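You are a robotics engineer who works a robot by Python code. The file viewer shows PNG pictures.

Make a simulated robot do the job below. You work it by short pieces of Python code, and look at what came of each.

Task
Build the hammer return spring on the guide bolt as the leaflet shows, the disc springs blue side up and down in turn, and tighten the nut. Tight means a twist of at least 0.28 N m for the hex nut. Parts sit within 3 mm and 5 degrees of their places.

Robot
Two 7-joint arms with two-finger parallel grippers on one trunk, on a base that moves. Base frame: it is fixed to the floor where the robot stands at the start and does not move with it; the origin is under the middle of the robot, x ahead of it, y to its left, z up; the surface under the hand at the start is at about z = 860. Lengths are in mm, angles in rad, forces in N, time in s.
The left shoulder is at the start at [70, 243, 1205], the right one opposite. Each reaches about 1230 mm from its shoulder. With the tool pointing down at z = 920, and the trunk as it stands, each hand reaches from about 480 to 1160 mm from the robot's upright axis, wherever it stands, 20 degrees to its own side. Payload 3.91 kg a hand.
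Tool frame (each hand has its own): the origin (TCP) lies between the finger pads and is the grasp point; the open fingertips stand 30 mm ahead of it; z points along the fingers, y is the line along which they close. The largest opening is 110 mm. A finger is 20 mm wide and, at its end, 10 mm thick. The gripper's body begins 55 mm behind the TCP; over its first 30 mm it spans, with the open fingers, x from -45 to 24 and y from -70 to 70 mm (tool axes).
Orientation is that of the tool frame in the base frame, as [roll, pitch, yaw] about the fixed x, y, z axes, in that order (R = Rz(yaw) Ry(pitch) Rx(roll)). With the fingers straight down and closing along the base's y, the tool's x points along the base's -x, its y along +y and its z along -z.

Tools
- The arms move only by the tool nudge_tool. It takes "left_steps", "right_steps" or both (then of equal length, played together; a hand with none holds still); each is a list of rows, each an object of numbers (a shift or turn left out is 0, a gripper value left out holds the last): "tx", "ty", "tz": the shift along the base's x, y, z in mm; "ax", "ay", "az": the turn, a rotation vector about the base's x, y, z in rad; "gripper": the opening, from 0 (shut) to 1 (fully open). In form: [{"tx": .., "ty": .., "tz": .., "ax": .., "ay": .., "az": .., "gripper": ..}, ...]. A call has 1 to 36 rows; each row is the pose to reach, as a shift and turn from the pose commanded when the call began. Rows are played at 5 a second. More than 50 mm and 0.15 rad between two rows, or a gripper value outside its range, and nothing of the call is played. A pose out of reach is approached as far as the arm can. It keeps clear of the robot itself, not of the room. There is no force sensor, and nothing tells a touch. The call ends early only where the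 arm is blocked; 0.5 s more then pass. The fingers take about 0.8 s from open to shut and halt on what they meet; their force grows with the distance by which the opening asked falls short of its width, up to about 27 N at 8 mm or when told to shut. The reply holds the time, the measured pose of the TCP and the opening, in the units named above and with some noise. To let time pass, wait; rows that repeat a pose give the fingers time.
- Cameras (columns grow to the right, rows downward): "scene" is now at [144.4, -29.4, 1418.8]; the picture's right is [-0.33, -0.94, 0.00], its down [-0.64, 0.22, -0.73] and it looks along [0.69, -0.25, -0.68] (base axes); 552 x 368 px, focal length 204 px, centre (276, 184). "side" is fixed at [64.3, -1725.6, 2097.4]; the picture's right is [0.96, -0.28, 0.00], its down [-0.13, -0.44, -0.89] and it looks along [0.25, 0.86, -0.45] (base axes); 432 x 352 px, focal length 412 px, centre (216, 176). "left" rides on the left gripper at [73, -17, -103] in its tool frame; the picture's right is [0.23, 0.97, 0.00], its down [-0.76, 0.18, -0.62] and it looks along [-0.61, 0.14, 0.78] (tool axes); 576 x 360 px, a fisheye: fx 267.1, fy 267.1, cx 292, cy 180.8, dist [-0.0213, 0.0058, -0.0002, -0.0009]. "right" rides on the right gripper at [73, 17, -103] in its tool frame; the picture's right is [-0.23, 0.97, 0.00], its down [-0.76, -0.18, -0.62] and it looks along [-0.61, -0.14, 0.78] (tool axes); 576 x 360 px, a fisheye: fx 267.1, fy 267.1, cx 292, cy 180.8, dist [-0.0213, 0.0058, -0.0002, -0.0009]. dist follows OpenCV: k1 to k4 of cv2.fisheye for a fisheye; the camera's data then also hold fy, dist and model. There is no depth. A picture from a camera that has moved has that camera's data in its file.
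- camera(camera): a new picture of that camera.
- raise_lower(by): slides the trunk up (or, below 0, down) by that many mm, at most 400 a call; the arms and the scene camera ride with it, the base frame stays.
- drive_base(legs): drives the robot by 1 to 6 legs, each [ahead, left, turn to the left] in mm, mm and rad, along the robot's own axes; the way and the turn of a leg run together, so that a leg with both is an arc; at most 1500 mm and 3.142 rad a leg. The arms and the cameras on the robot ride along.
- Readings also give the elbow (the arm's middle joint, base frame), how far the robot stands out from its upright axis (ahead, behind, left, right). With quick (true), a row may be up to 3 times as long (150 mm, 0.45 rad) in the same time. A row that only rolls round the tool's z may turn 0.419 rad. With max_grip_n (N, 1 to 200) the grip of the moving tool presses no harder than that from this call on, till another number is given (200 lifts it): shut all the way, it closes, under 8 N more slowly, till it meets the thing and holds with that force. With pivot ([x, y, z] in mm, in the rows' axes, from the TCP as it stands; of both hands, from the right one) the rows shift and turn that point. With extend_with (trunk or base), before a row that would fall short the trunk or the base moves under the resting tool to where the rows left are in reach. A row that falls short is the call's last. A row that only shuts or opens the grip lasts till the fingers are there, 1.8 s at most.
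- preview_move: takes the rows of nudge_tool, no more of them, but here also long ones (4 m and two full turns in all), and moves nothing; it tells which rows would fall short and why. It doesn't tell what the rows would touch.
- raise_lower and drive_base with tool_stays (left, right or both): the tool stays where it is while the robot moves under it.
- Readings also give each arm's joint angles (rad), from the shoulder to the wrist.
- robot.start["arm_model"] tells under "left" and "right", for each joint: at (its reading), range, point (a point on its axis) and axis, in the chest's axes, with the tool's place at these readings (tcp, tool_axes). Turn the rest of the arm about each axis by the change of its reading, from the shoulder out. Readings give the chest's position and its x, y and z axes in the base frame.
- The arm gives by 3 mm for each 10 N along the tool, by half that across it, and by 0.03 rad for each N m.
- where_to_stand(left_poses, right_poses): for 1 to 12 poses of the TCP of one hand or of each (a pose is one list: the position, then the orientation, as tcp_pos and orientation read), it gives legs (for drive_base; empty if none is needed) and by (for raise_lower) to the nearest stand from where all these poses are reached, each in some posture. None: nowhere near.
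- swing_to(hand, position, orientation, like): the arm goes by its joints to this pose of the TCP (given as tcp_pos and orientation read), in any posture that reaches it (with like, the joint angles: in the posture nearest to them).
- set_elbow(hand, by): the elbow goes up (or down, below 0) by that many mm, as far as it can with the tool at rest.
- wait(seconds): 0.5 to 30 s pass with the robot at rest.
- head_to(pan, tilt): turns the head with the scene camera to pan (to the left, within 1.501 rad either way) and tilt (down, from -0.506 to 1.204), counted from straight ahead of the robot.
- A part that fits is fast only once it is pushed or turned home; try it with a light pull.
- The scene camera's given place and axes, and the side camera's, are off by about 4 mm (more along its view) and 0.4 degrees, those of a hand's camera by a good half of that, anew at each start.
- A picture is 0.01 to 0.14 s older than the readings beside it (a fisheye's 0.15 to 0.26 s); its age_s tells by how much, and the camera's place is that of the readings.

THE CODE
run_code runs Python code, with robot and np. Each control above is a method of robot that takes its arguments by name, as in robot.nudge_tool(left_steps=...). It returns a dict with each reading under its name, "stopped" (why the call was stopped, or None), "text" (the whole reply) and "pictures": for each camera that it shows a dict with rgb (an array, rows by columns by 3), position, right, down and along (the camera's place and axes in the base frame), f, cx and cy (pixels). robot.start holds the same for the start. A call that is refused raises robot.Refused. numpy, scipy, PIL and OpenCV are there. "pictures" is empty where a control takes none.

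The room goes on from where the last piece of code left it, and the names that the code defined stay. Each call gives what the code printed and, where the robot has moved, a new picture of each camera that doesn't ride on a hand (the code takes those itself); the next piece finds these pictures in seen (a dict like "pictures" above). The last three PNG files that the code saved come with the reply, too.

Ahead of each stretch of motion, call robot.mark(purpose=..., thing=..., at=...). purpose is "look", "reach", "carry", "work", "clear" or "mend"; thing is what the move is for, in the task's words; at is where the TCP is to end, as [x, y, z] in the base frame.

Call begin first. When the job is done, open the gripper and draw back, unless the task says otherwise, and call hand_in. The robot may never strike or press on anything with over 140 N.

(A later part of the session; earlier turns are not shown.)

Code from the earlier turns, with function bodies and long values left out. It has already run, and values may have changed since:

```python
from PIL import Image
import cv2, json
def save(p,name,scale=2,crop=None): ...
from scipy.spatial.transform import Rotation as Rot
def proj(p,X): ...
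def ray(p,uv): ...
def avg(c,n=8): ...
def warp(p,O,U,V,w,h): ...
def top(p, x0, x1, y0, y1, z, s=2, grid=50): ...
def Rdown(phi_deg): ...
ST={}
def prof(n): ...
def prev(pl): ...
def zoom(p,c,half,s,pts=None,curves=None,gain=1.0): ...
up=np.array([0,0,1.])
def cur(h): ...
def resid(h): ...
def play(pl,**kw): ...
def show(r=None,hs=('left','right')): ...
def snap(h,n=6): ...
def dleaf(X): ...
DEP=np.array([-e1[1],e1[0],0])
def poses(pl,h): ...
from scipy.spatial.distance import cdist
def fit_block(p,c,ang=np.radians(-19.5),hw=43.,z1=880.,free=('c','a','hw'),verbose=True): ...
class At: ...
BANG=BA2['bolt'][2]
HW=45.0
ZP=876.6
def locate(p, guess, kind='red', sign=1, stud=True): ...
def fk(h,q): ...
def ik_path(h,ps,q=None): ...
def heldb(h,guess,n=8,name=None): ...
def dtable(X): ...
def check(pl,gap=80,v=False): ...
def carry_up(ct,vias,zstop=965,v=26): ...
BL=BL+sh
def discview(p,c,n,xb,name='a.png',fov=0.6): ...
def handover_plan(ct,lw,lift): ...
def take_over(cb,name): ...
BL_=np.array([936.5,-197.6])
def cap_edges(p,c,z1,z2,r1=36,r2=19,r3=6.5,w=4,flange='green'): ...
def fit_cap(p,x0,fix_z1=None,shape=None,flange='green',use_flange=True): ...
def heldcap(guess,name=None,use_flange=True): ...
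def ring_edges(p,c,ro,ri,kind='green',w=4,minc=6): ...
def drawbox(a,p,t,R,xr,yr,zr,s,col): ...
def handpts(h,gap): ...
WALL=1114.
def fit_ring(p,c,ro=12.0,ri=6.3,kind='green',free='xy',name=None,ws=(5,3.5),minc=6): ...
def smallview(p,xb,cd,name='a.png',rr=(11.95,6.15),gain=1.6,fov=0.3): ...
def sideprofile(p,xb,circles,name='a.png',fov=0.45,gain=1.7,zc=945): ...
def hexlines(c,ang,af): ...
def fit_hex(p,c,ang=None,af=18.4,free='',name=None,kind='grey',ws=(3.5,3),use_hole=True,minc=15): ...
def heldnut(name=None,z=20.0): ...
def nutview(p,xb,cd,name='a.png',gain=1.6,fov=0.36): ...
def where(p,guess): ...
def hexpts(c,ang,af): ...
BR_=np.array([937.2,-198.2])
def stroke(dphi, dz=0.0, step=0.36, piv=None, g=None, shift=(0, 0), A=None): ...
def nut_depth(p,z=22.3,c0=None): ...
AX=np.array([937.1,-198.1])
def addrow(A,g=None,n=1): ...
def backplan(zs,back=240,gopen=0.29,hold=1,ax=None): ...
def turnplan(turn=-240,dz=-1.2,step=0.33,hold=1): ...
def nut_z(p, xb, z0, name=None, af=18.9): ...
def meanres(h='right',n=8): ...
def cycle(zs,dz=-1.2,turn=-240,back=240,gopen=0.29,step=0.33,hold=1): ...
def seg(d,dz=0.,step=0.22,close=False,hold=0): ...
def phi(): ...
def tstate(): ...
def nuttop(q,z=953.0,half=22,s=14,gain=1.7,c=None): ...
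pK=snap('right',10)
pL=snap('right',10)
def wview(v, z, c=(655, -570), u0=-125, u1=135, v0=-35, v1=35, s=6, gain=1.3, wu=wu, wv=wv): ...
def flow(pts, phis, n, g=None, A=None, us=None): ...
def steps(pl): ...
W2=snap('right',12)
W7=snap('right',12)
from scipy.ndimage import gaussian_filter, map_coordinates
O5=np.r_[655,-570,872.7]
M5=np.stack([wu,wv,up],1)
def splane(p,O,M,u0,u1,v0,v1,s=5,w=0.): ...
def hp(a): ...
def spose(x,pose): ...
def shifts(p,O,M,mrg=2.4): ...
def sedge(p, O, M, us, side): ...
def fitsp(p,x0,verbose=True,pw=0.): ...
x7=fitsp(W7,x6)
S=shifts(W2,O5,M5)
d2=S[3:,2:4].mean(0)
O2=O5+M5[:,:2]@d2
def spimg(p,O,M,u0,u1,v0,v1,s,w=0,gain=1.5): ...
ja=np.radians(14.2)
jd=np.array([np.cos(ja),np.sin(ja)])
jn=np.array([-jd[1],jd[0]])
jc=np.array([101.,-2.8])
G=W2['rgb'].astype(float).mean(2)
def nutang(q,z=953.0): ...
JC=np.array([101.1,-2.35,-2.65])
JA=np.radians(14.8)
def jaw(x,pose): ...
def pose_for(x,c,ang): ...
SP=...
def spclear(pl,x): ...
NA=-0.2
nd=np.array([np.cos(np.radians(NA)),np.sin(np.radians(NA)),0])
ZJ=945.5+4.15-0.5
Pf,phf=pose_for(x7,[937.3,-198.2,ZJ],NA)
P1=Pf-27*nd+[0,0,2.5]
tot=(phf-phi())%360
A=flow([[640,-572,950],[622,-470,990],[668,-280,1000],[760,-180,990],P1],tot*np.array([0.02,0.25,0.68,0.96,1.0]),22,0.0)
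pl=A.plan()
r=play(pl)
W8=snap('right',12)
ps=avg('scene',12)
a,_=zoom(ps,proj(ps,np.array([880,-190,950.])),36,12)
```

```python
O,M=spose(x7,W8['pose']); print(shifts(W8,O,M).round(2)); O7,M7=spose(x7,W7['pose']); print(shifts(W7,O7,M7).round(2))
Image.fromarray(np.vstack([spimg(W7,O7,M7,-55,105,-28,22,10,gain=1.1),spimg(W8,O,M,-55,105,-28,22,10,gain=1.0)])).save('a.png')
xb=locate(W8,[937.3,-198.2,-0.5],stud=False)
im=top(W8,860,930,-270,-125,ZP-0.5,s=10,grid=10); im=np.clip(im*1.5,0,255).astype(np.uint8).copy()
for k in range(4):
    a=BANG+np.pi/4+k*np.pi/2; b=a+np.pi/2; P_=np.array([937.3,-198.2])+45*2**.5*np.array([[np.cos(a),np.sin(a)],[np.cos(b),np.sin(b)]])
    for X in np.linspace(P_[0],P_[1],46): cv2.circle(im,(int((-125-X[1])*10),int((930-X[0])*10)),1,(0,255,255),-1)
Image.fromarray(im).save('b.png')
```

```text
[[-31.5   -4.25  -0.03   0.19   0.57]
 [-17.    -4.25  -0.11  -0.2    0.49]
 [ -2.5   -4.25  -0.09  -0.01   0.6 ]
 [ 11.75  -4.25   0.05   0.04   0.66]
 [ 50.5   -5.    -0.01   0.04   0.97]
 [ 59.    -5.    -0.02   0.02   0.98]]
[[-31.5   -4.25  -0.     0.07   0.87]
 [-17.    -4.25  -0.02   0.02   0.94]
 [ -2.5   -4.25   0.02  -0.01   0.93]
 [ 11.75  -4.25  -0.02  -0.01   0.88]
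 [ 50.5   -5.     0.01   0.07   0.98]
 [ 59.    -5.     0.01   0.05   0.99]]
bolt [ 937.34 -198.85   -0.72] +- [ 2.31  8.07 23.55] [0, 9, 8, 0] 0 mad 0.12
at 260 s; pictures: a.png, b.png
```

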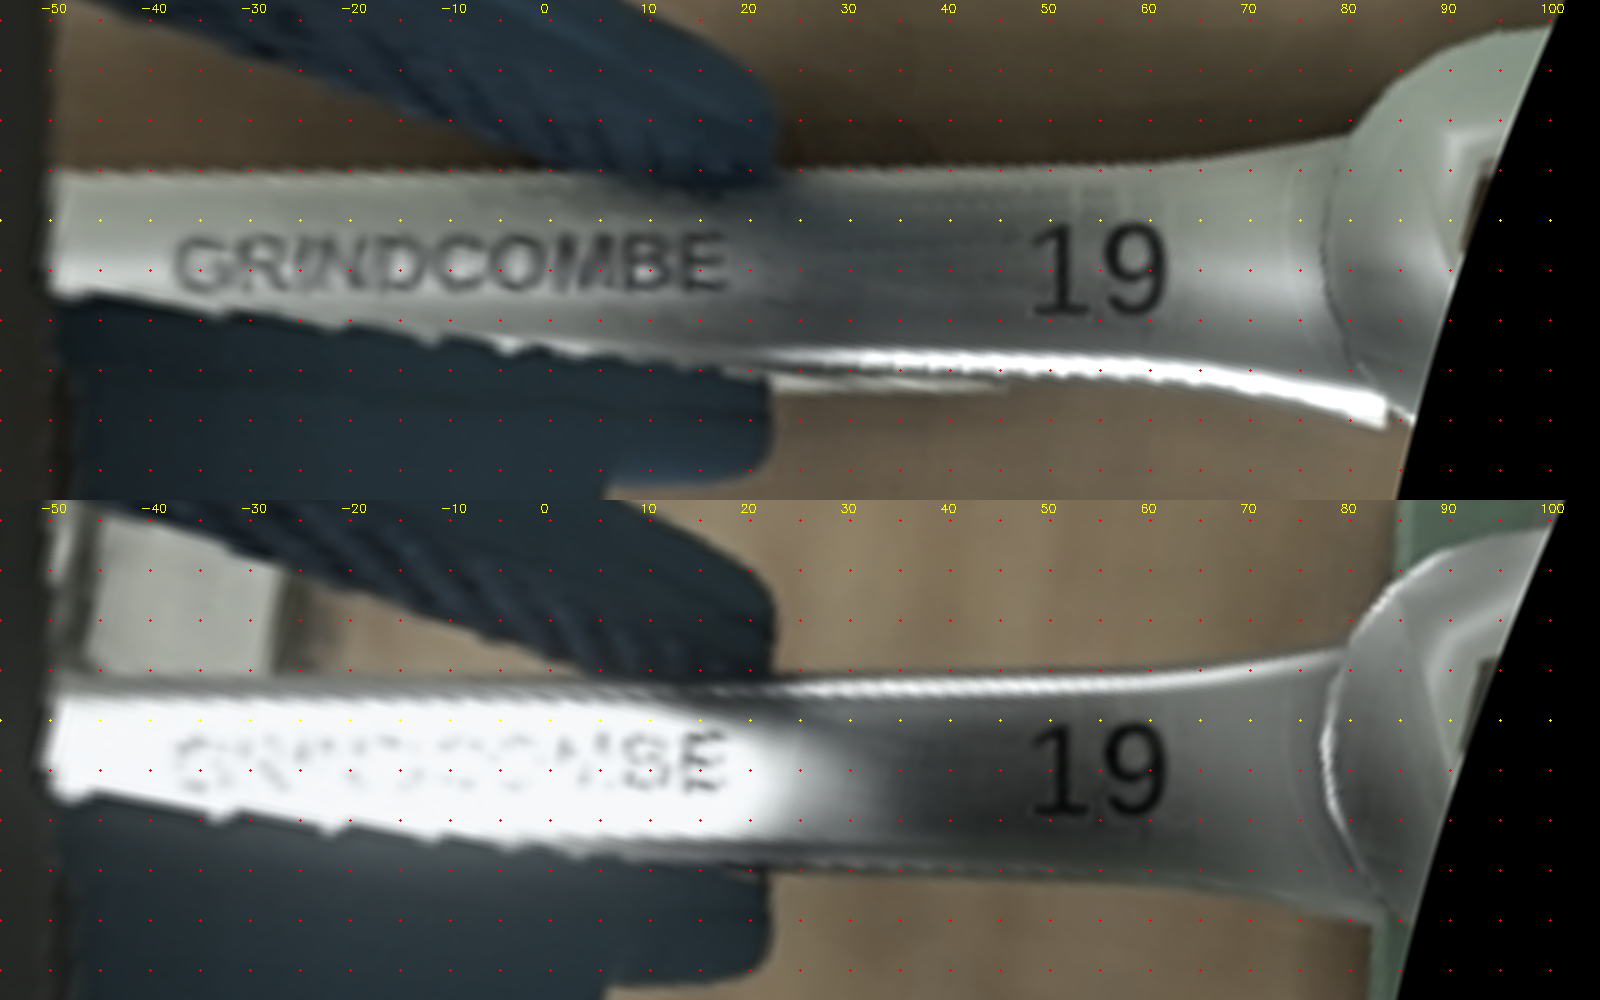

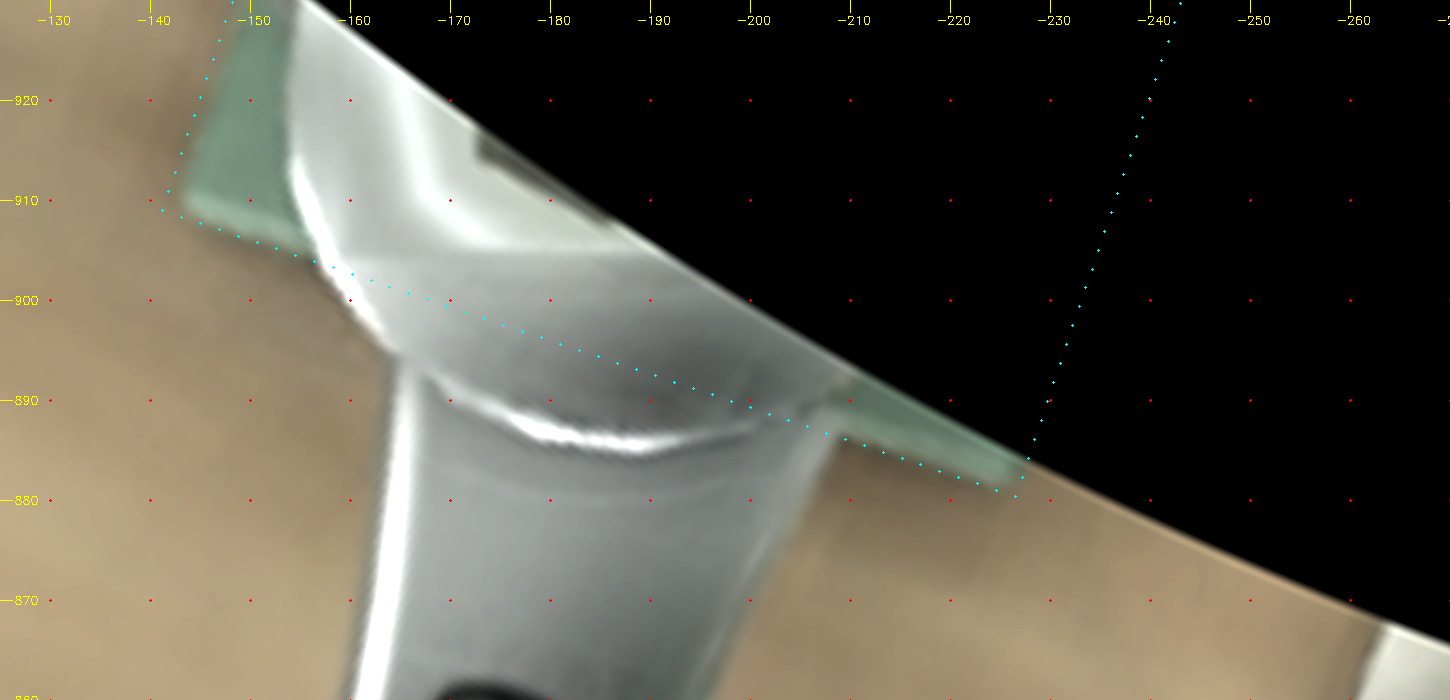

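```python
BX=np.array([937.4,-198.6])
Pf,phf=pose_for(x7,[BX[0],BX[1],ZJ],NA); P2=Pf-1.5*nd; print(P2,phf)
robot.mark(purpose='work',thing='hex nut',at=P2.round(1).tolist())
A=flow([Pf-19*nd+[0,0,0.5],P2],[0,0],9,0.0); addrow(A,None,3)
pl=A.plan(); steps(pl); check(pl,22)
r=play(pl); show(r,['right'])
W9=snap('right',12); save(W9,'a.png',2)
O,M=spose(x7,W9['pose']); print(shifts(W9,O,M).round(2))
xb=locate(W9,[937.4,-198.6,-0.5],stud=False); fit_block(W9,xb[:2],BANG,HW,z1=ZP-0.7,free=('a',))
Image.fromarray(spimg(W9,O,M,40,115,-35,40,13,w=1,gain=1.3)).save('b.png')
```

```text
[ 847.55 -177.58  976.84] -15.696140315423909
12 rows, max step 4.5 mm 0.000 rad
clear L leaf hand/arm 634/679 wall 411 table hand/arm 190/361 | R leaf 52/117 wall 152 table 87/172 | between 356
   right end q [ 1.28  0.75 -1.24  1.84 -1.74  1.74  1.31] elbow [ 555. -582. 1098.] j7 range 1.31 1.35 j4 max 1.9
right cmd [ 847.55 -177.58  976.84] z [0.0, 0.0, -1.0] phi 344.3 gap 19.9 q [1.278, 0.747, -1.243, 1.841, -1.749, 1.745, 1.312] elb [556.5, -584.3, 1096.0]
   meas-cmd cam [-1.8  1.   1.2 -2.7  7.3  4.2] read [-2.4  3.7  1.4 -0.1  9.4  4. ]
t 262.0 chest [91.3, 2.0, 1205.2]
[[-31.5   -4.25  -0.02   0.15   0.57]
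 [-17.    -4.25  -0.06   0.01   0.52]
 [ -2.5   -4.25  -0.06  -0.02   0.6 ]
 [ 11.75  -4.25   0.05   0.04   0.69]
 [ 50.5   -5.    -0.03   0.08   0.97]
 [ 59.    -5.    -0.04   0.09   0.97]]
bolt [ 938.04 -198.1    -0.22] +- [0.16 0.15 0.71] [0, 16, 5, 8] 0 mad 0.10
block [ 937.95 -198.19] ang -18.69 hw 45.00 dz 0.00 [0, 16, 5, 8] mad 0.11
at 262 s; pictures: scene, side, a.png, b.png
```

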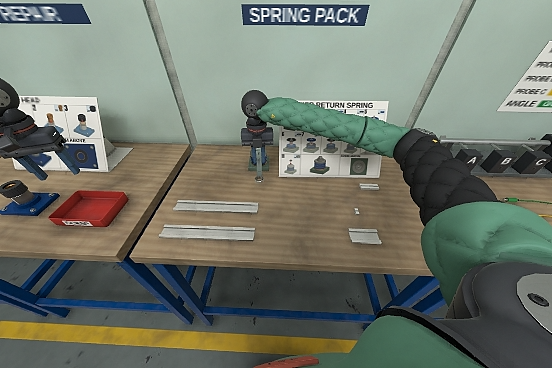

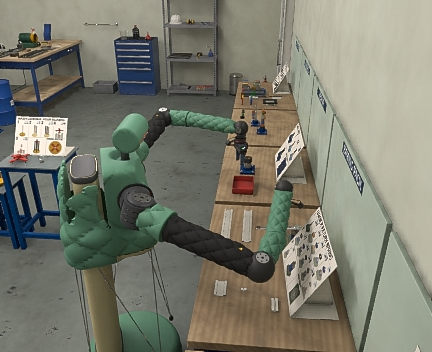

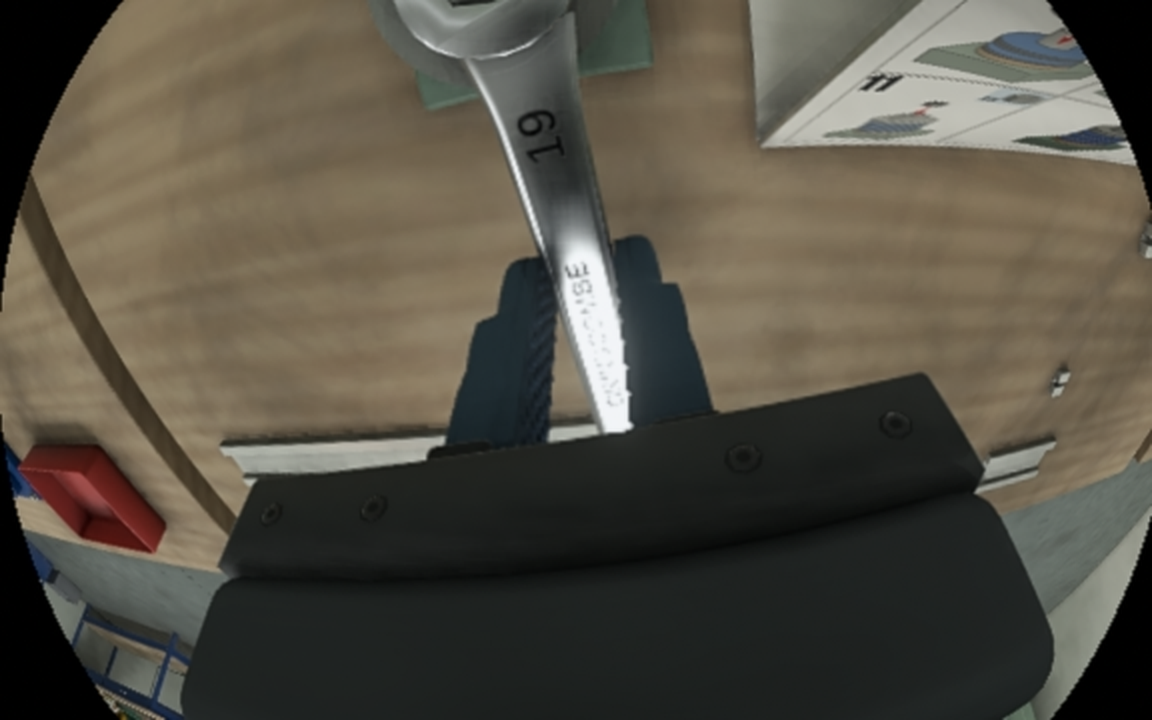

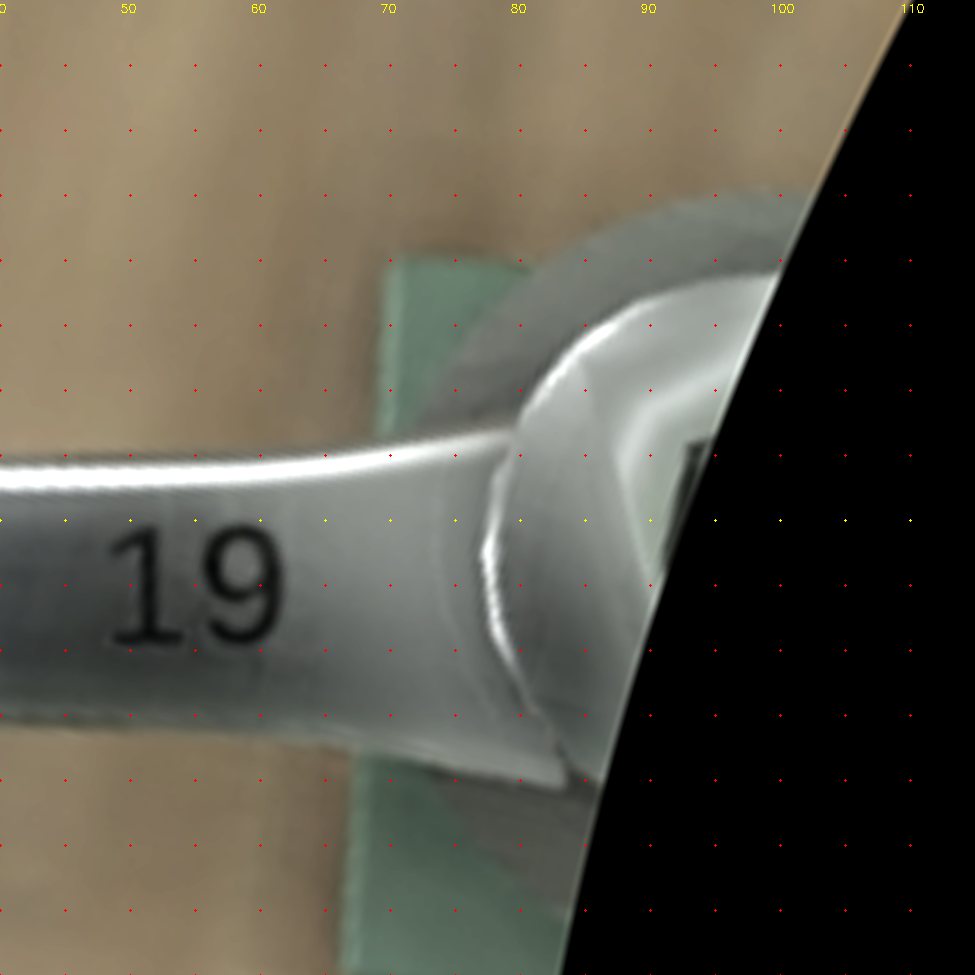

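```python
PIV=np.array([937.7,-198.4])
def wstate():
    e=resid('right').mean(0); t,R=cur('right'); rad=np.r_[t[:2]-PIV,0]; L=np.linalg.norm(rad); rad/=L; tan=np.cross(up,rad)
    print('phi %.1f lag along arc %.1f mm radial %.1f z %.1f az %.1f tilt'%(phi(),e[:3]@tan,e[:3]@rad,e[2],e[5]),e[3:5].round(1),'gap',ST['right_finger_gap'],'t',ST['time']); return e[:3]@tan,e[5],ST['right_finger_gap']
l0,a0,g0=wstate(); WS=[]
A=stroke(-33,-0.15,0.07,PIV,0.0); check(A.plan(),22); spclear(A.plan(),x7)
robot.mark(purpose='work',thing='hex nut',at=A.pose['right'][0].round(1).tolist())
for i in range(2):
    A=stroke(-11,-0.05,0.07,PIV,0.0); addrow(A,None,1)
    r=play(A.plan()); l,a,g=wstate(); q=snap('right',6); WS.append(q)
    if r['stopped'] or l-l0>2.5 or a>22 or g>21: break
O,M=spose(x7,q['pose']); print(shifts(q,O,M).round(2))
xb=locate(q,[937.4,-198.6,-0.5],stud=False); fit_block(q,xb[:2],BANG,HW,z1=ZP-0.7,free=('a',))
save(q,'a.png',2); Image.fromarray(spimg(q,O,M,40,115,-35,40,13,w=1,gain=1.3)).save('b.png')
```

```text
phi -15.7 lag along arc -1.8 mm radial 2.6 z 1.3 az 4.1 tilt [-1.4  8.3] gap 19.9 t 262.0
clear L leaf hand/arm 634/679 wall 411 table hand/arm 190/361 | R leaf 52/115 wall 152 table 87/161 | between 356
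   right end q [ 1.27  0.64 -1.22  1.76 -1.78  1.77  1.9 ] elbow [ 586. -537. 1086.] j7 range 1.33 1.9 j4 max 1.84
spanner: leaflet [65, 66, 66, 66, 66, 67, 67, 67, 68, 68, 68, 68] 
 over bench min 84.0 to bolt axis min 19.0
phi -26.7 lag along arc -0.3 mm radial 1.2 z 2.2 az 13.5 tilt [-5.7  2.1] gap 20.1 t 263.3
phi -37.7 lag along arc -0.0 mm radial 1.8 z 1.9 az 6.1 tilt [-6.   2.5] gap 20.0 t 264.6
[[-31.5   -4.25  -0.5   -1.42   0.61]
 [-17.    -4.25  -0.51  -1.06   0.71]
 [ -2.5   -4.25  -0.4   -0.53   0.83]
 [ 11.75  -4.25  -0.33  -0.1    0.86]
 [ 50.5   -5.    -0.24   1.35   0.96]
 [ 59.    -5.    -0.28   1.57   0.96]]
bolt [ 935.08 -197.84   -0.23] +- [ 8.37 23.72 24.85] [0, 5, 0, 0] 0 mad 0.35
block [ 936.63 -198.84] ang -33.24 hw 45.00 dz -0.00 [0, 15, 0, 0] mad 0.08
at 265 s; pictures: scene, side, a.png, b.png
```

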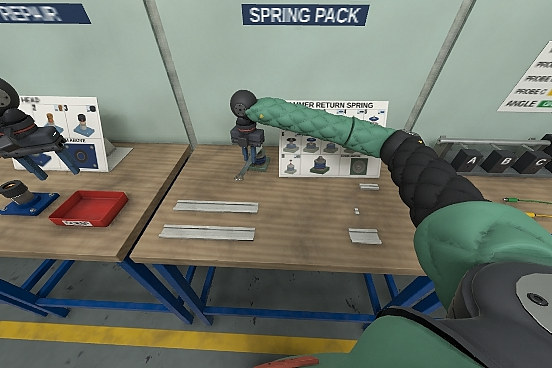

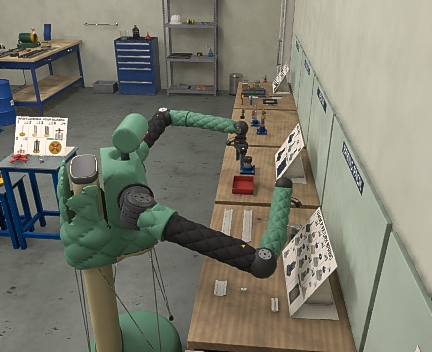

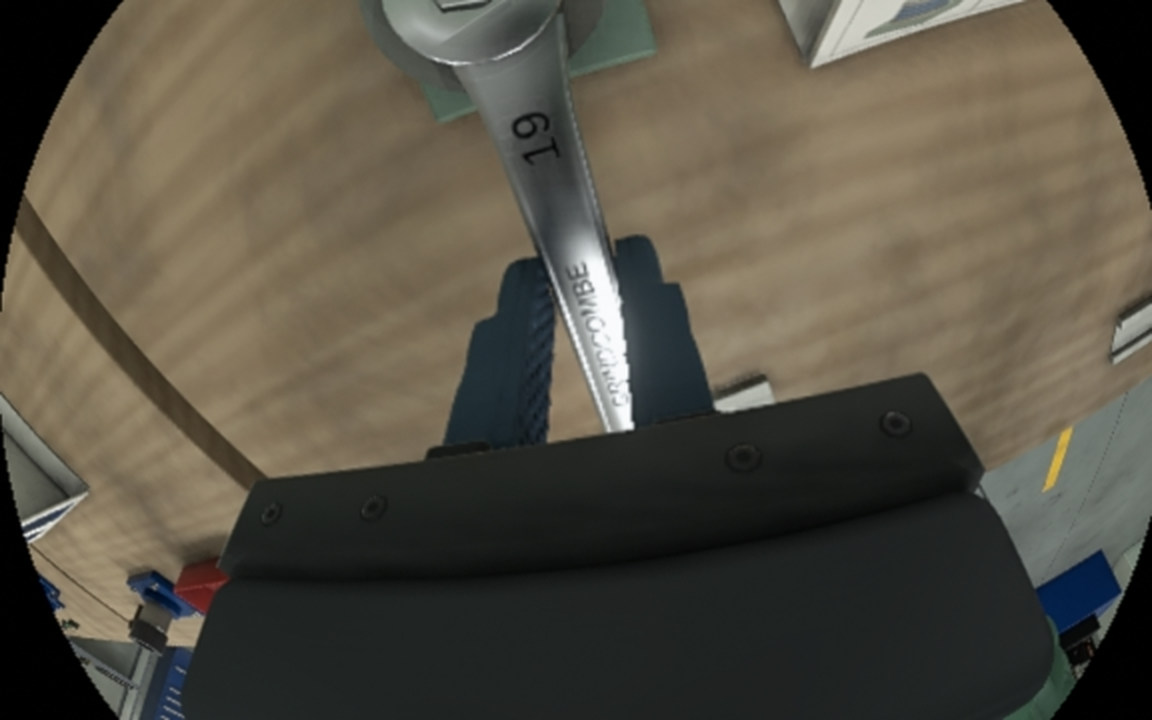

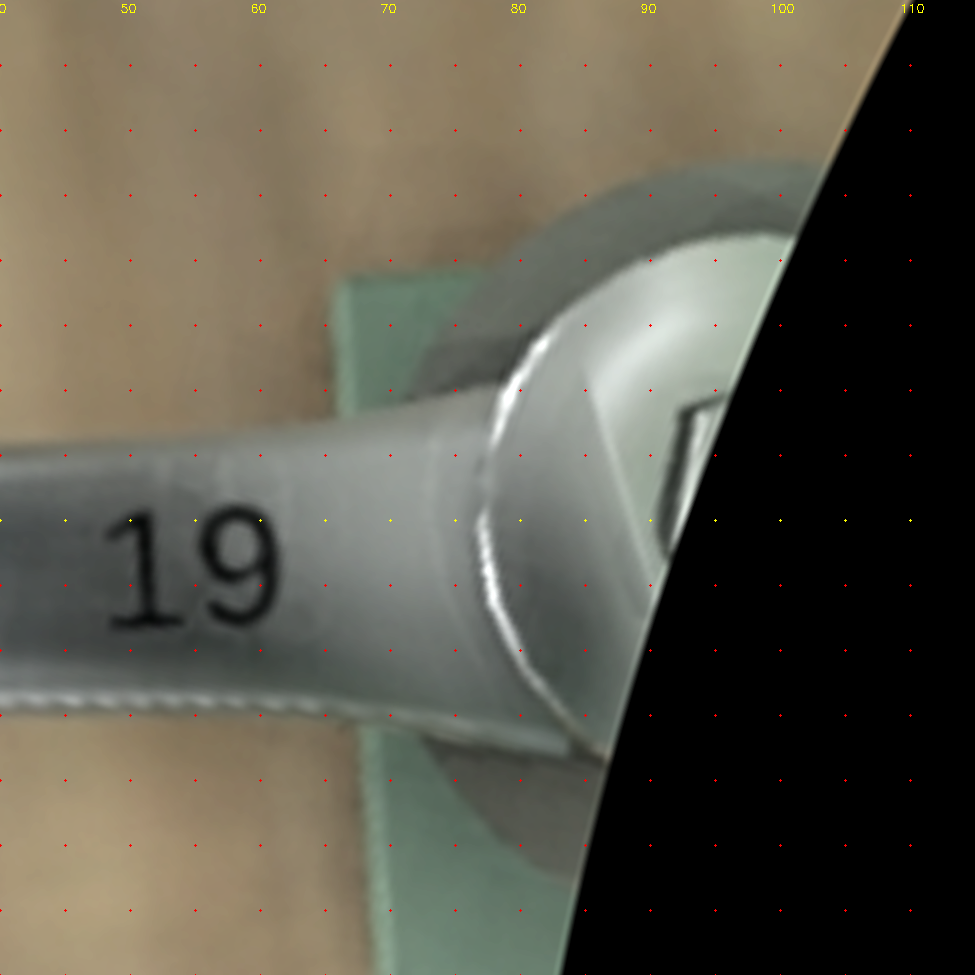

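```python
print(WALL,DEP)
for q in WS:
    b=fit_block(q,[937,-198.5],np.radians(-22 if q is WS[0] else -33),HW,z1=ZP-0.5,free=('a',)); b=fit_block(q,b[:2],b[2],HW,z1=ZP-0.5,free=('a',))
    O,M=spose(x7,q['pose']); S=shifts(q,O,M); print('yaw in grip %.2f'%np.degrees(np.polyfit(S[:,0],S[:,3],1)[0]))
PB=b
im=np.clip(top(WS[-1],850,950,-260,-120,ZP-0.5,s=9,grid=10)*1.4,0,255).astype(np.uint8).copy()
for k in range(4):
    a=b[2]+np.pi/4+k*np.pi/2; P_=b[:2]+45*2**.5*np.array([[np.cos(a),np.sin(a)],[np.cos(a+np.pi/2),np.sin(a+np.pi/2)]])
    for X in np.linspace(P_[0],P_[1],46): cv2.circle(im,(int((-120-X[1])*9),int((950-X[0])*9)),1,(0,255,255),-1)
Image.fromarray(im).save('a.png')
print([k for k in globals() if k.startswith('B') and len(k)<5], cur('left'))
print([m for m in dir(At) if not m.startswith('_')])
```

```text
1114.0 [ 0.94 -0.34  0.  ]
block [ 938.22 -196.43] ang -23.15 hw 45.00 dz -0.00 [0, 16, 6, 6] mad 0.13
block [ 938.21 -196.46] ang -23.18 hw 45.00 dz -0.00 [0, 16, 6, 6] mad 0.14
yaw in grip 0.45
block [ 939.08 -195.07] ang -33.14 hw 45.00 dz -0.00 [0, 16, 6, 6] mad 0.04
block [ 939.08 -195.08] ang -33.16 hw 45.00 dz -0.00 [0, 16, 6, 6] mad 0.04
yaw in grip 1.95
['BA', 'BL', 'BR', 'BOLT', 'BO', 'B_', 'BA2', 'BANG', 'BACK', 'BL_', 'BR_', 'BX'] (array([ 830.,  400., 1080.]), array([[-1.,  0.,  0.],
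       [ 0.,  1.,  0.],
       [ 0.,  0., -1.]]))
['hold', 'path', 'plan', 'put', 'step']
at 265 s; pictures: a.png
```

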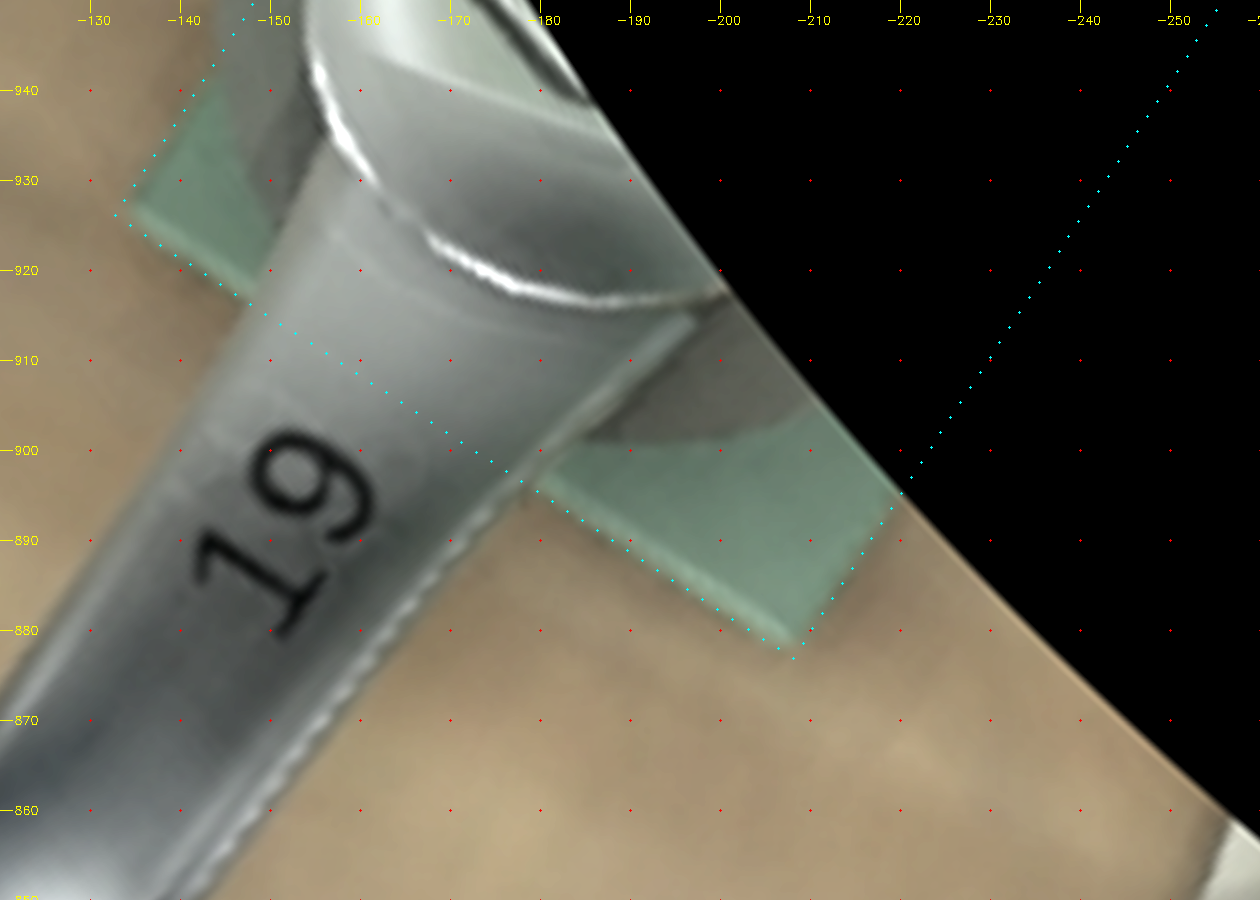

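```python
print(BL_,BL,BR_)
PC=np.array(BL_[:2])+[1.3,2.4]
def lgrip(bear,tilt,rt=20.,zt=864.,c=None,camin=True):
    c=PC if c is None else np.array(c); b=np.radians(bear); o=np.array([np.cos(b),np.sin(b),0]); tl=np.radians(tilt)
    z=-o*np.sin(tl)-up*np.cos(tl); x=-o*np.cos(tl)+up*np.sin(tl)
    if not camin: x=-x
    R=np.stack([x,np.cross(z,x),z],1); tip=np.r_[c,zt+10*np.sin(tl)]+o*rt
    return tip-30*z,R
def asm(pl,gap=110,c=None):
    # left hand's clearance to the stack, the spanner and the right hand
    c=PC if c is None else c; P_,r_=handpts('left',gap); n=len(pl['left_steps']); RP=poses(pl,'right') if 'right_steps' in pl else [cur('right')]*n; o=[]
    for (t,R),rp in zip(poses(pl,'left'),RP):
        X=t+P_@R.T; rr=np.linalg.norm(X[:,:2]-c,axis=1); d=np.hypot(np.maximum(rr-38,0),np.maximum(X[:,2]-957,0))-r_
        O,M=spose(x7,rp); Y=O+SP@M.T; o.append([d.min(),(cdist(X,Y)-r_[:,None]).min()])
    o=np.array(o); print('left hand to stack %.0f, to spanner %.0f'%tuple(o.min(0)))
for tilt in (35,45,55):
    p_,R_=lgrip(56.9,tilt); print('tilt',tilt,p_.round(1))
    A=At(); A.path('left',[(p_-R_[:,2]*130+[0,0,20],R_),(p_-R_[:,2]*50,R_),(p_,R_)],g=1.0)
    pl=A.plan(); prev(pl); check(pl,110); asm(pl)
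```

```text
[ 936.5 -197.6] [ 825.34 -247.43  861.  ] [ 937.2 -198.2]
tilt 35 [ 958.1 -164.   894.3]
23 rows: every row is in reach
clear L leaf hand/arm 94/184 wall 62 table hand/arm 4/145 | R leaf 60/119 wall 159 table 87/163 | between 2
   left end q [ 1.49  0.17 -1.75  1.11 -0.94  1.2  -1.39] elbow [ 686.  303. 1158.] j7 range -2.39 -1.39 j4 max 1.83
left hand to stack 10, to spanner 29
tilt 45 [ 960.3 -160.7  892.3]
22 rows: every row is in reach
clear L leaf hand/arm 115/214 wall 56 table hand/arm 4/122 | R leaf 60/119 wall 159 table 87/163 | between 11
   left end q [ 1.45  0.19 -1.71  1.06 -0.79  1.21 -1.5 ] elbow [ 683.  310. 1135.] j7 range -2.39 -1.5 j4 max 1.83
left hand to stack 18, to spanner 44
tilt 55 [ 962.1 -157.9  889.4]
22 rows: every row is in reach
clear L leaf hand/arm 116/241 wall 49 table hand/arm 4/93 | R leaf 60/119 wall 159 table 87/163 | between 23
   left end q [ 1.4   0.19 -1.68  1.01 -0.65  1.25 -1.6 ] elbow [ 679.  312. 1111.] j7 range -2.39 -1.6 j4 max 1.83
left hand to stack 19, to spanner 51
at 265 s; pictures: scene, side
```

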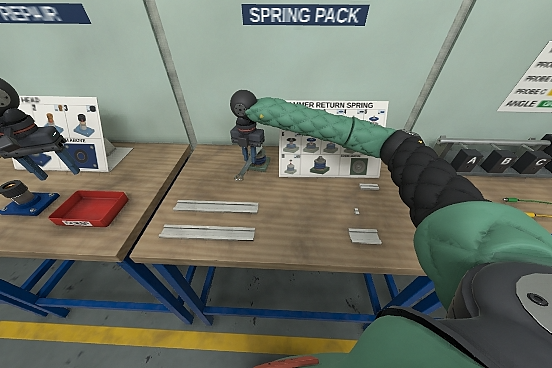

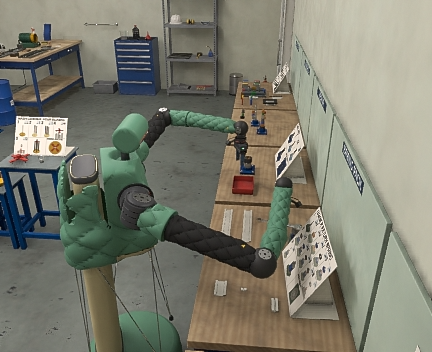

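```python
ps=avg('scene',6); d=ray(ps,np.array([[192.,146.]]))[0]; POST=ps['position']+d*(860-ps['position'][2])/d[2]; print('post foot',POST,'depth',POST@DEP)
TL=60; RT=24.
pg,Rg=lgrip(56.9,TL,rt=RT,zt=865.5); o57=np.array([np.cos(np.radians(56.9)),np.sin(np.radians(56.9)),0]); print(pg)
ppre=pg+o57*42+[0,0,12]
_,Rm=lgrip(60,TL)
A=At(); A.path('left',[(np.array([955,0,960.]),Rm),(ppre,Rg)],g=1.0,v=36,blend=60); n0=len(A.rows['left'])
A.path('left',[(pg,Rg)],n=5)
pl=A.plan(); prev(pl); o=check(pl,110); asm(pl); print('between',o[:,10].round(),'\nwall',o[:,2].round(),'\ntable',o[:,3].round())
P_,r_=handpts('left',110); print('post',min((np.linalg.norm((t+P_@R.T)[:,:2]-POST[:2],axis=1)-r_).min() for t,R in poses(pl,'left')).round())
# end states
PR,rR=handpts('right',20); P_,r_=handpts('left',90)
for dl,dr in((0,0),(15,0),(15,-10),(15,-15),(8,-20),(0,-25)):
    t,R=lgrip(56.9+dl,TL,rt=RT,zt=865.5); tr,Rr=stroke(dr,0,0.07,PB[:2]).pose['right'] if dr else cur('right')
    X=t+P_@R.T; Y=tr+PR@Rr.T; D=cdist(X,Y)-r_[:,None]-rR[None]; i,j=np.unravel_index(D.argmin(),D.shape); O,M=spose(x7,(tr,Rr))
    print(dl,dr,'between %.0f'%D.min(),P_[i].round(),PR[j].round(),'to spanner %.0f'%(cdist(X,O+SP@M.T)-r_[:,None]).min())
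```

```text
post foot [1198.59   77.19  860.  ] depth 1103.404853666937
[ 965.09 -153.33  889.16]
25 rows: every row is in reach
clear L leaf hand/arm 121/256 wall 57 table hand/arm 6/79 | R leaf 60/119 wall 159 table 87/163 | between 29
   left end q [ 1.39  0.19 -1.68  0.97 -0.56  1.27 -1.65] elbow [ 677.  312. 1102.] j7 range -2.39 -1.62 j4 max 1.83
left hand to stack 20, to spanner 54
between [356. 356. 356. 331. 299. 267. 236. 207. 178. 151. 127. 109.  94.  82.  66.  44.  38.  40.  42.  42.  41.  38.  36.  32.  29.] 
wall [404. 391. 371. 346. 319. 294. 269. 246. 224. 204. 185. 168. 152. 136. 119. 101.  83.  70.  62.  57.  59.  61.  64.  66.  67.] 
table [187. 180. 171. 159. 148. 138. 128. 119. 110. 103.  96.  89.  83.  74.  64.  50.  37.  27.  21.  17.  16.  13.   9.   7.   6.]
post 86.0
0 0 between 57 [11. 63. -1.] [ 10. -20.  30.] to spanner 55
15 0 between 45 [ 11.  63. -22.] [ 10. -20.  30.] to spanner 45
15 -10 between 34 [ 26.  56. -55.] [  0. -20.  30.] to spanner 38
15 -15 between 26 [ 26.  56. -55.] [  0. -20.  30.] to spanner 30
8 -20 between 29 [ 26.  56. -55.] [  0. -20.  30.] to spanner 33
0 -25 between 33 [ 26.  56. -55.] [  0. -20.  30.] to spanner 37
at 265 s; pictures: scene, side
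```

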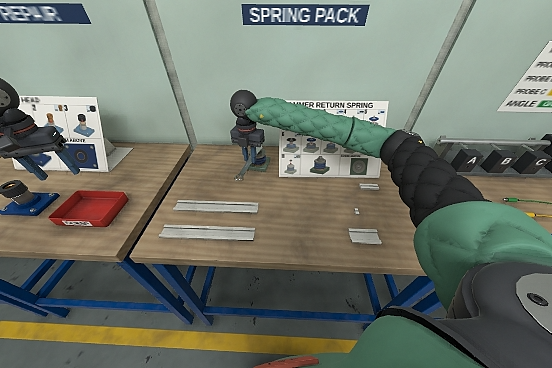

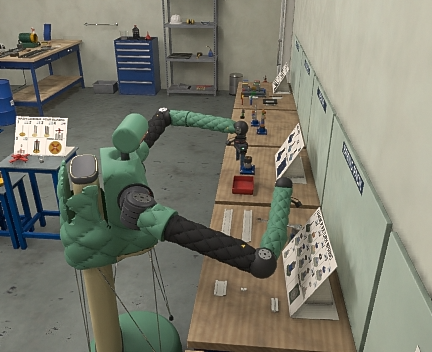

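```python
for uv in ([108.,171.],[133.,148.]):
    d=ray(ps,np.array([uv]))[0]; print((ps['position']+d*(860-ps['position'][2])/d[2]).round())
A=At(); A.path('left',[(np.array([955,0,960.]),Rm),(ppre,Rg)],g=1.0,v=36,blend=60); A.hold('left',len(A.rows['left'])+2)
pl=A.plan(); IK=ik_path('left',poses(pl,'left')); print(np.array([fk('left',q)[2][5] for q,_ in IK]).round()[::3])
robot.mark(purpose='reach',thing='base plate of the guide bolt',at=pg.round(1).tolist())
r=play(pl,max_grip_n=200); show(r)
LA=snap('left',12); save(LA,'a.png',2)
bL=fit_block(LA,PC,PB[2],HW,z1=ZP,free=('a','z')); bL=fit_block(LA,bL[:2],bL[2],HW,z1=ZP,free=('a','z'))
```

```text
[1109.  428.  860.]
[1275.  354.  860.]
[[ 823.  397. 1276.]
 [ 875.  348. 1251.]
 [ 935.  288. 1206.]
 [ 982.  230. 1152.]
 [1015.  171. 1090.]
 [1042.   91. 1037.]
 [1063.   29. 1008.]
 [1065.   23. 1005.]]
left cmd [ 988.03 -118.15  901.16] z [-0.473, -0.725, -0.5] phi 236.9 gap 110.0 q [1.388, 0.215, -1.644, 0.932, -0.578, 1.335, -1.674] elb [678.5, 319.7, 1108.5]
   meas-cmd cam [-1.3  0.8  0.5 -1.1  4.1  0.8] read [-1.2  0.6  1.2  0.6  2.4  1.5]
right cmd [ 861.92 -145.33  976.74] z [0.0, 0.0, -1.0] phi 322.3 gap 20.4 q [1.267, 0.682, -1.232, 1.805, -1.777, 1.749, 1.717] elb [575.0, -558.0, 1090.6]
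   meas-cmd cam [-1.7  0.1  1.1  7.8 -2.5  3. ] read [-1.7  1.3  2.5  8.5 -1.5  1.9]
t 269.9 chest [93.0, -2.1, 1211.2]
block [ 937.92 -195.28] ang -33.26 hw 45.00 dz -0.57 [13, 21, 0, 0] mad 0.11
block [ 937.89 -195.26] ang -33.27 hw 45.00 dz -0.61 [13, 21, 0, 0] mad 0.10
at 270 s; pictures: scene, side, a.png
```

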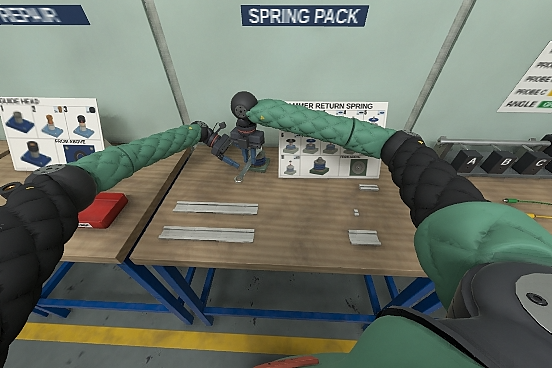

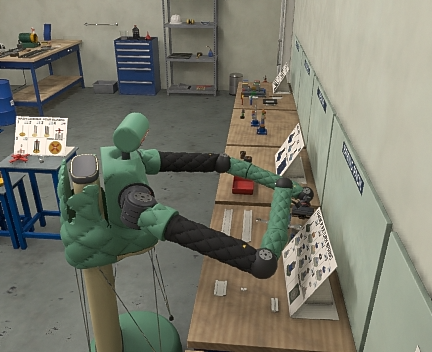

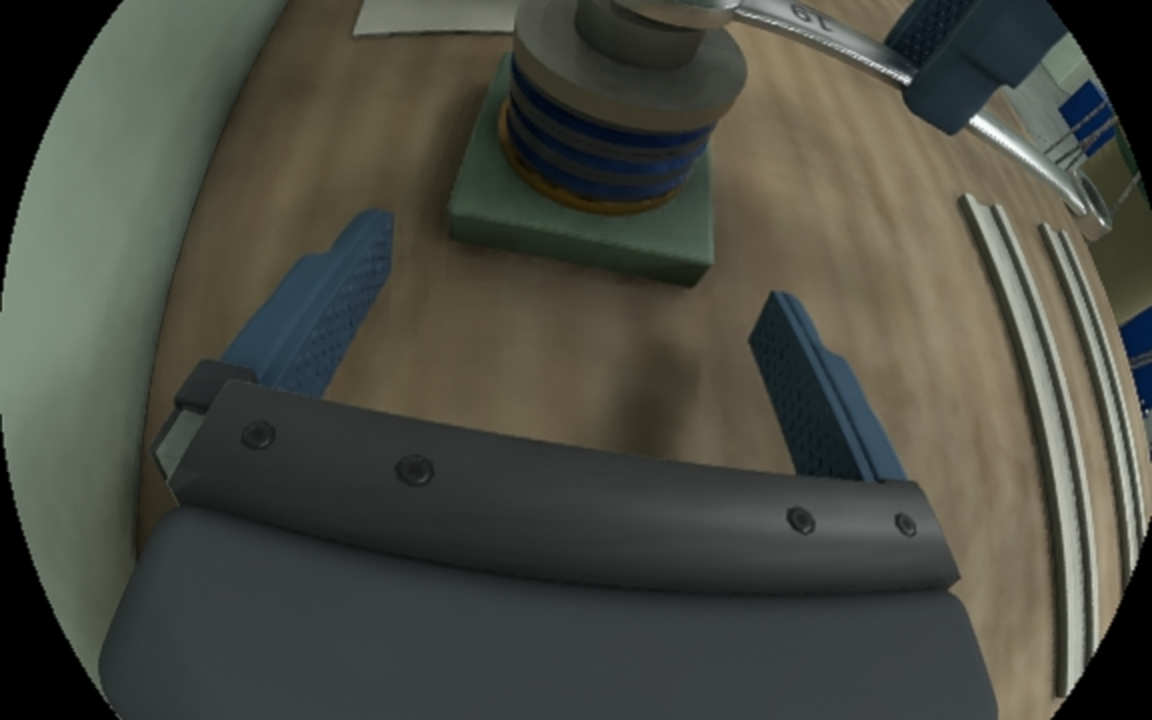

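```python
PC=bL[:2].copy(); B0=np.degrees(bL[2])+90; RT=21.
pg,Rg=lgrip(B0,TL,rt=RT,zt=865.0)
A=At(); A.path('left',[(pg+o57*14+[0,0,1.5],Rg),(pg,Rg)],n=6,blend=10); A.step('left'); A.step('left',g=0.0); A.step('left',g=0.0)
pl=A.plan(); asm(pl); r=play(pl); show(r)
LB=snap('left',8); WB=snap('right',8)
def both(name=None):
    q=snap('right',8); b=fit_block(q,PB[:2],np.radians(both.a),HW,z1=ZP-0.5,free=('a',),verbose=False); b=fit_block(q,b[:2],b[2],HW,z1=ZP-0.5,free=('a',))
    O,M=spose(x7,q['pose']); S=shifts(q,O,M,mrg=4.0); yw=np.degrees(np.polyfit(S[:,0],S[:,3],1,w=S[:,4]**2)[0]); both.a=np.degrees(b[2])
    print('yaw in grip %.2f'%yw,'du',S[:,2].round(1),'jaw minus plate %.1f'%(phi()+15.5+yw-both.a)); wstate(); return q
both.a=-33.2; both()
def lturn(d,n=6):
    A=At(); t,R=cur('left')
    for u in prof(n):
        Q=Rot.from_rotvec([0,0,np.radians(d)*u]).as_matrix(); A.put('left',np.r_[PC,0]+Q@(t-np.r_[PC,0]),Q@R)
    A.step('left'); A.step('left'); return A
if 86<ST['left_finger_gap']<91.5:
    robot.mark(purpose='work',thing='hex nut',at=lgrip(B0+15,TL,rt=RT,zt=865.0)[0].round(1).tolist())
    r=play(lturn(7.5,4).plan()); show(r,['left']); both.a+=7; q=both()
    LC=snap('left',8); Image.fromarray(np.vstack([LC['rgb'],q['rgb']])).resize((1152,1440),Image.LANCZOS).save('a.png')
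else: save(LB,'a.png',2)
```

```text
left hand to stack 19, to spanner 53
left cmd [ 963.67 -155.98  888.66] z [-0.475, -0.724, -0.5] phi 236.7 gap 89.6 q [1.37, 0.195, -1.644, 0.983, -0.597, 1.271, -1.641] elb [677.2, 310.6, 1098.2]
   meas-cmd cam [-0.9  0.6  0.9 -0.   5.5  5.3] read [-1.4  1.2  1.2  2.2  3.1  3. ]
right cmd [ 861.92 -145.33  976.74] z [0.0, 0.0, -1.0] phi 322.3 gap 20.4 q [1.267, 0.682, -1.232, 1.805, -1.777, 1.749, 1.719] elb [575.0, -558.0, 1090.6]
   meas-cmd cam [-1.7  0.1  1.1  7.5 -2.3  2.1] read [-1.7  1.3  2.5  8.5 -1.5  1.9]
t 272.0 chest [93.1, -2.3, 1211.2]
block [ 939.33 -195.27] ang -33.13 hw 45.00 dz -0.00 [0, 11, 0, 6] mad 0.05
yaw in grip 2.68 du [ 0.  -0.2 -0.2 -0.2 -0.3 -0.4] jaw minus plate 13.6
phi -37.7 lag along arc 0.4 mm radial 1.8 z 1.8 az 2.0 tilt [ 8.  -1.9] gap 20.4 t 272.0
left cmd [ 958.32 -152.96  888.66] z [-0.377, -0.78, -0.5] phi 244.2 gap 91.3 q [1.384, 0.246, -1.672, 1.082, -0.579, 1.126, -1.583] elb [673.2, 338.3, 1106.9]
   meas-cmd cam [ -0.4  -0.8   0.7  -2.7  -3.5 -19.3] read [ -0.    0.4   1.7  -1.7  -3.9 -20.9]
t 273.3 chest [92.6, -2.6, 1207.7]
block [ 939.33 -195.22] ang -29.80 hw 45.00 dz -0.00 [0, 13, 0, 0] mad 0.06
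yaw in grip 5.06 du [-0.4 -0.7 -0.7 -0.7 -1.  -1. ] jaw minus plate 12.7
phi -37.7 lag along arc 3.9 mm radial 3.0 z 1.4 az 0.8 tilt [-0.2 11.5] gap 21.3 t 273.3
at 273 s; pictures: scene, side, a.png
```

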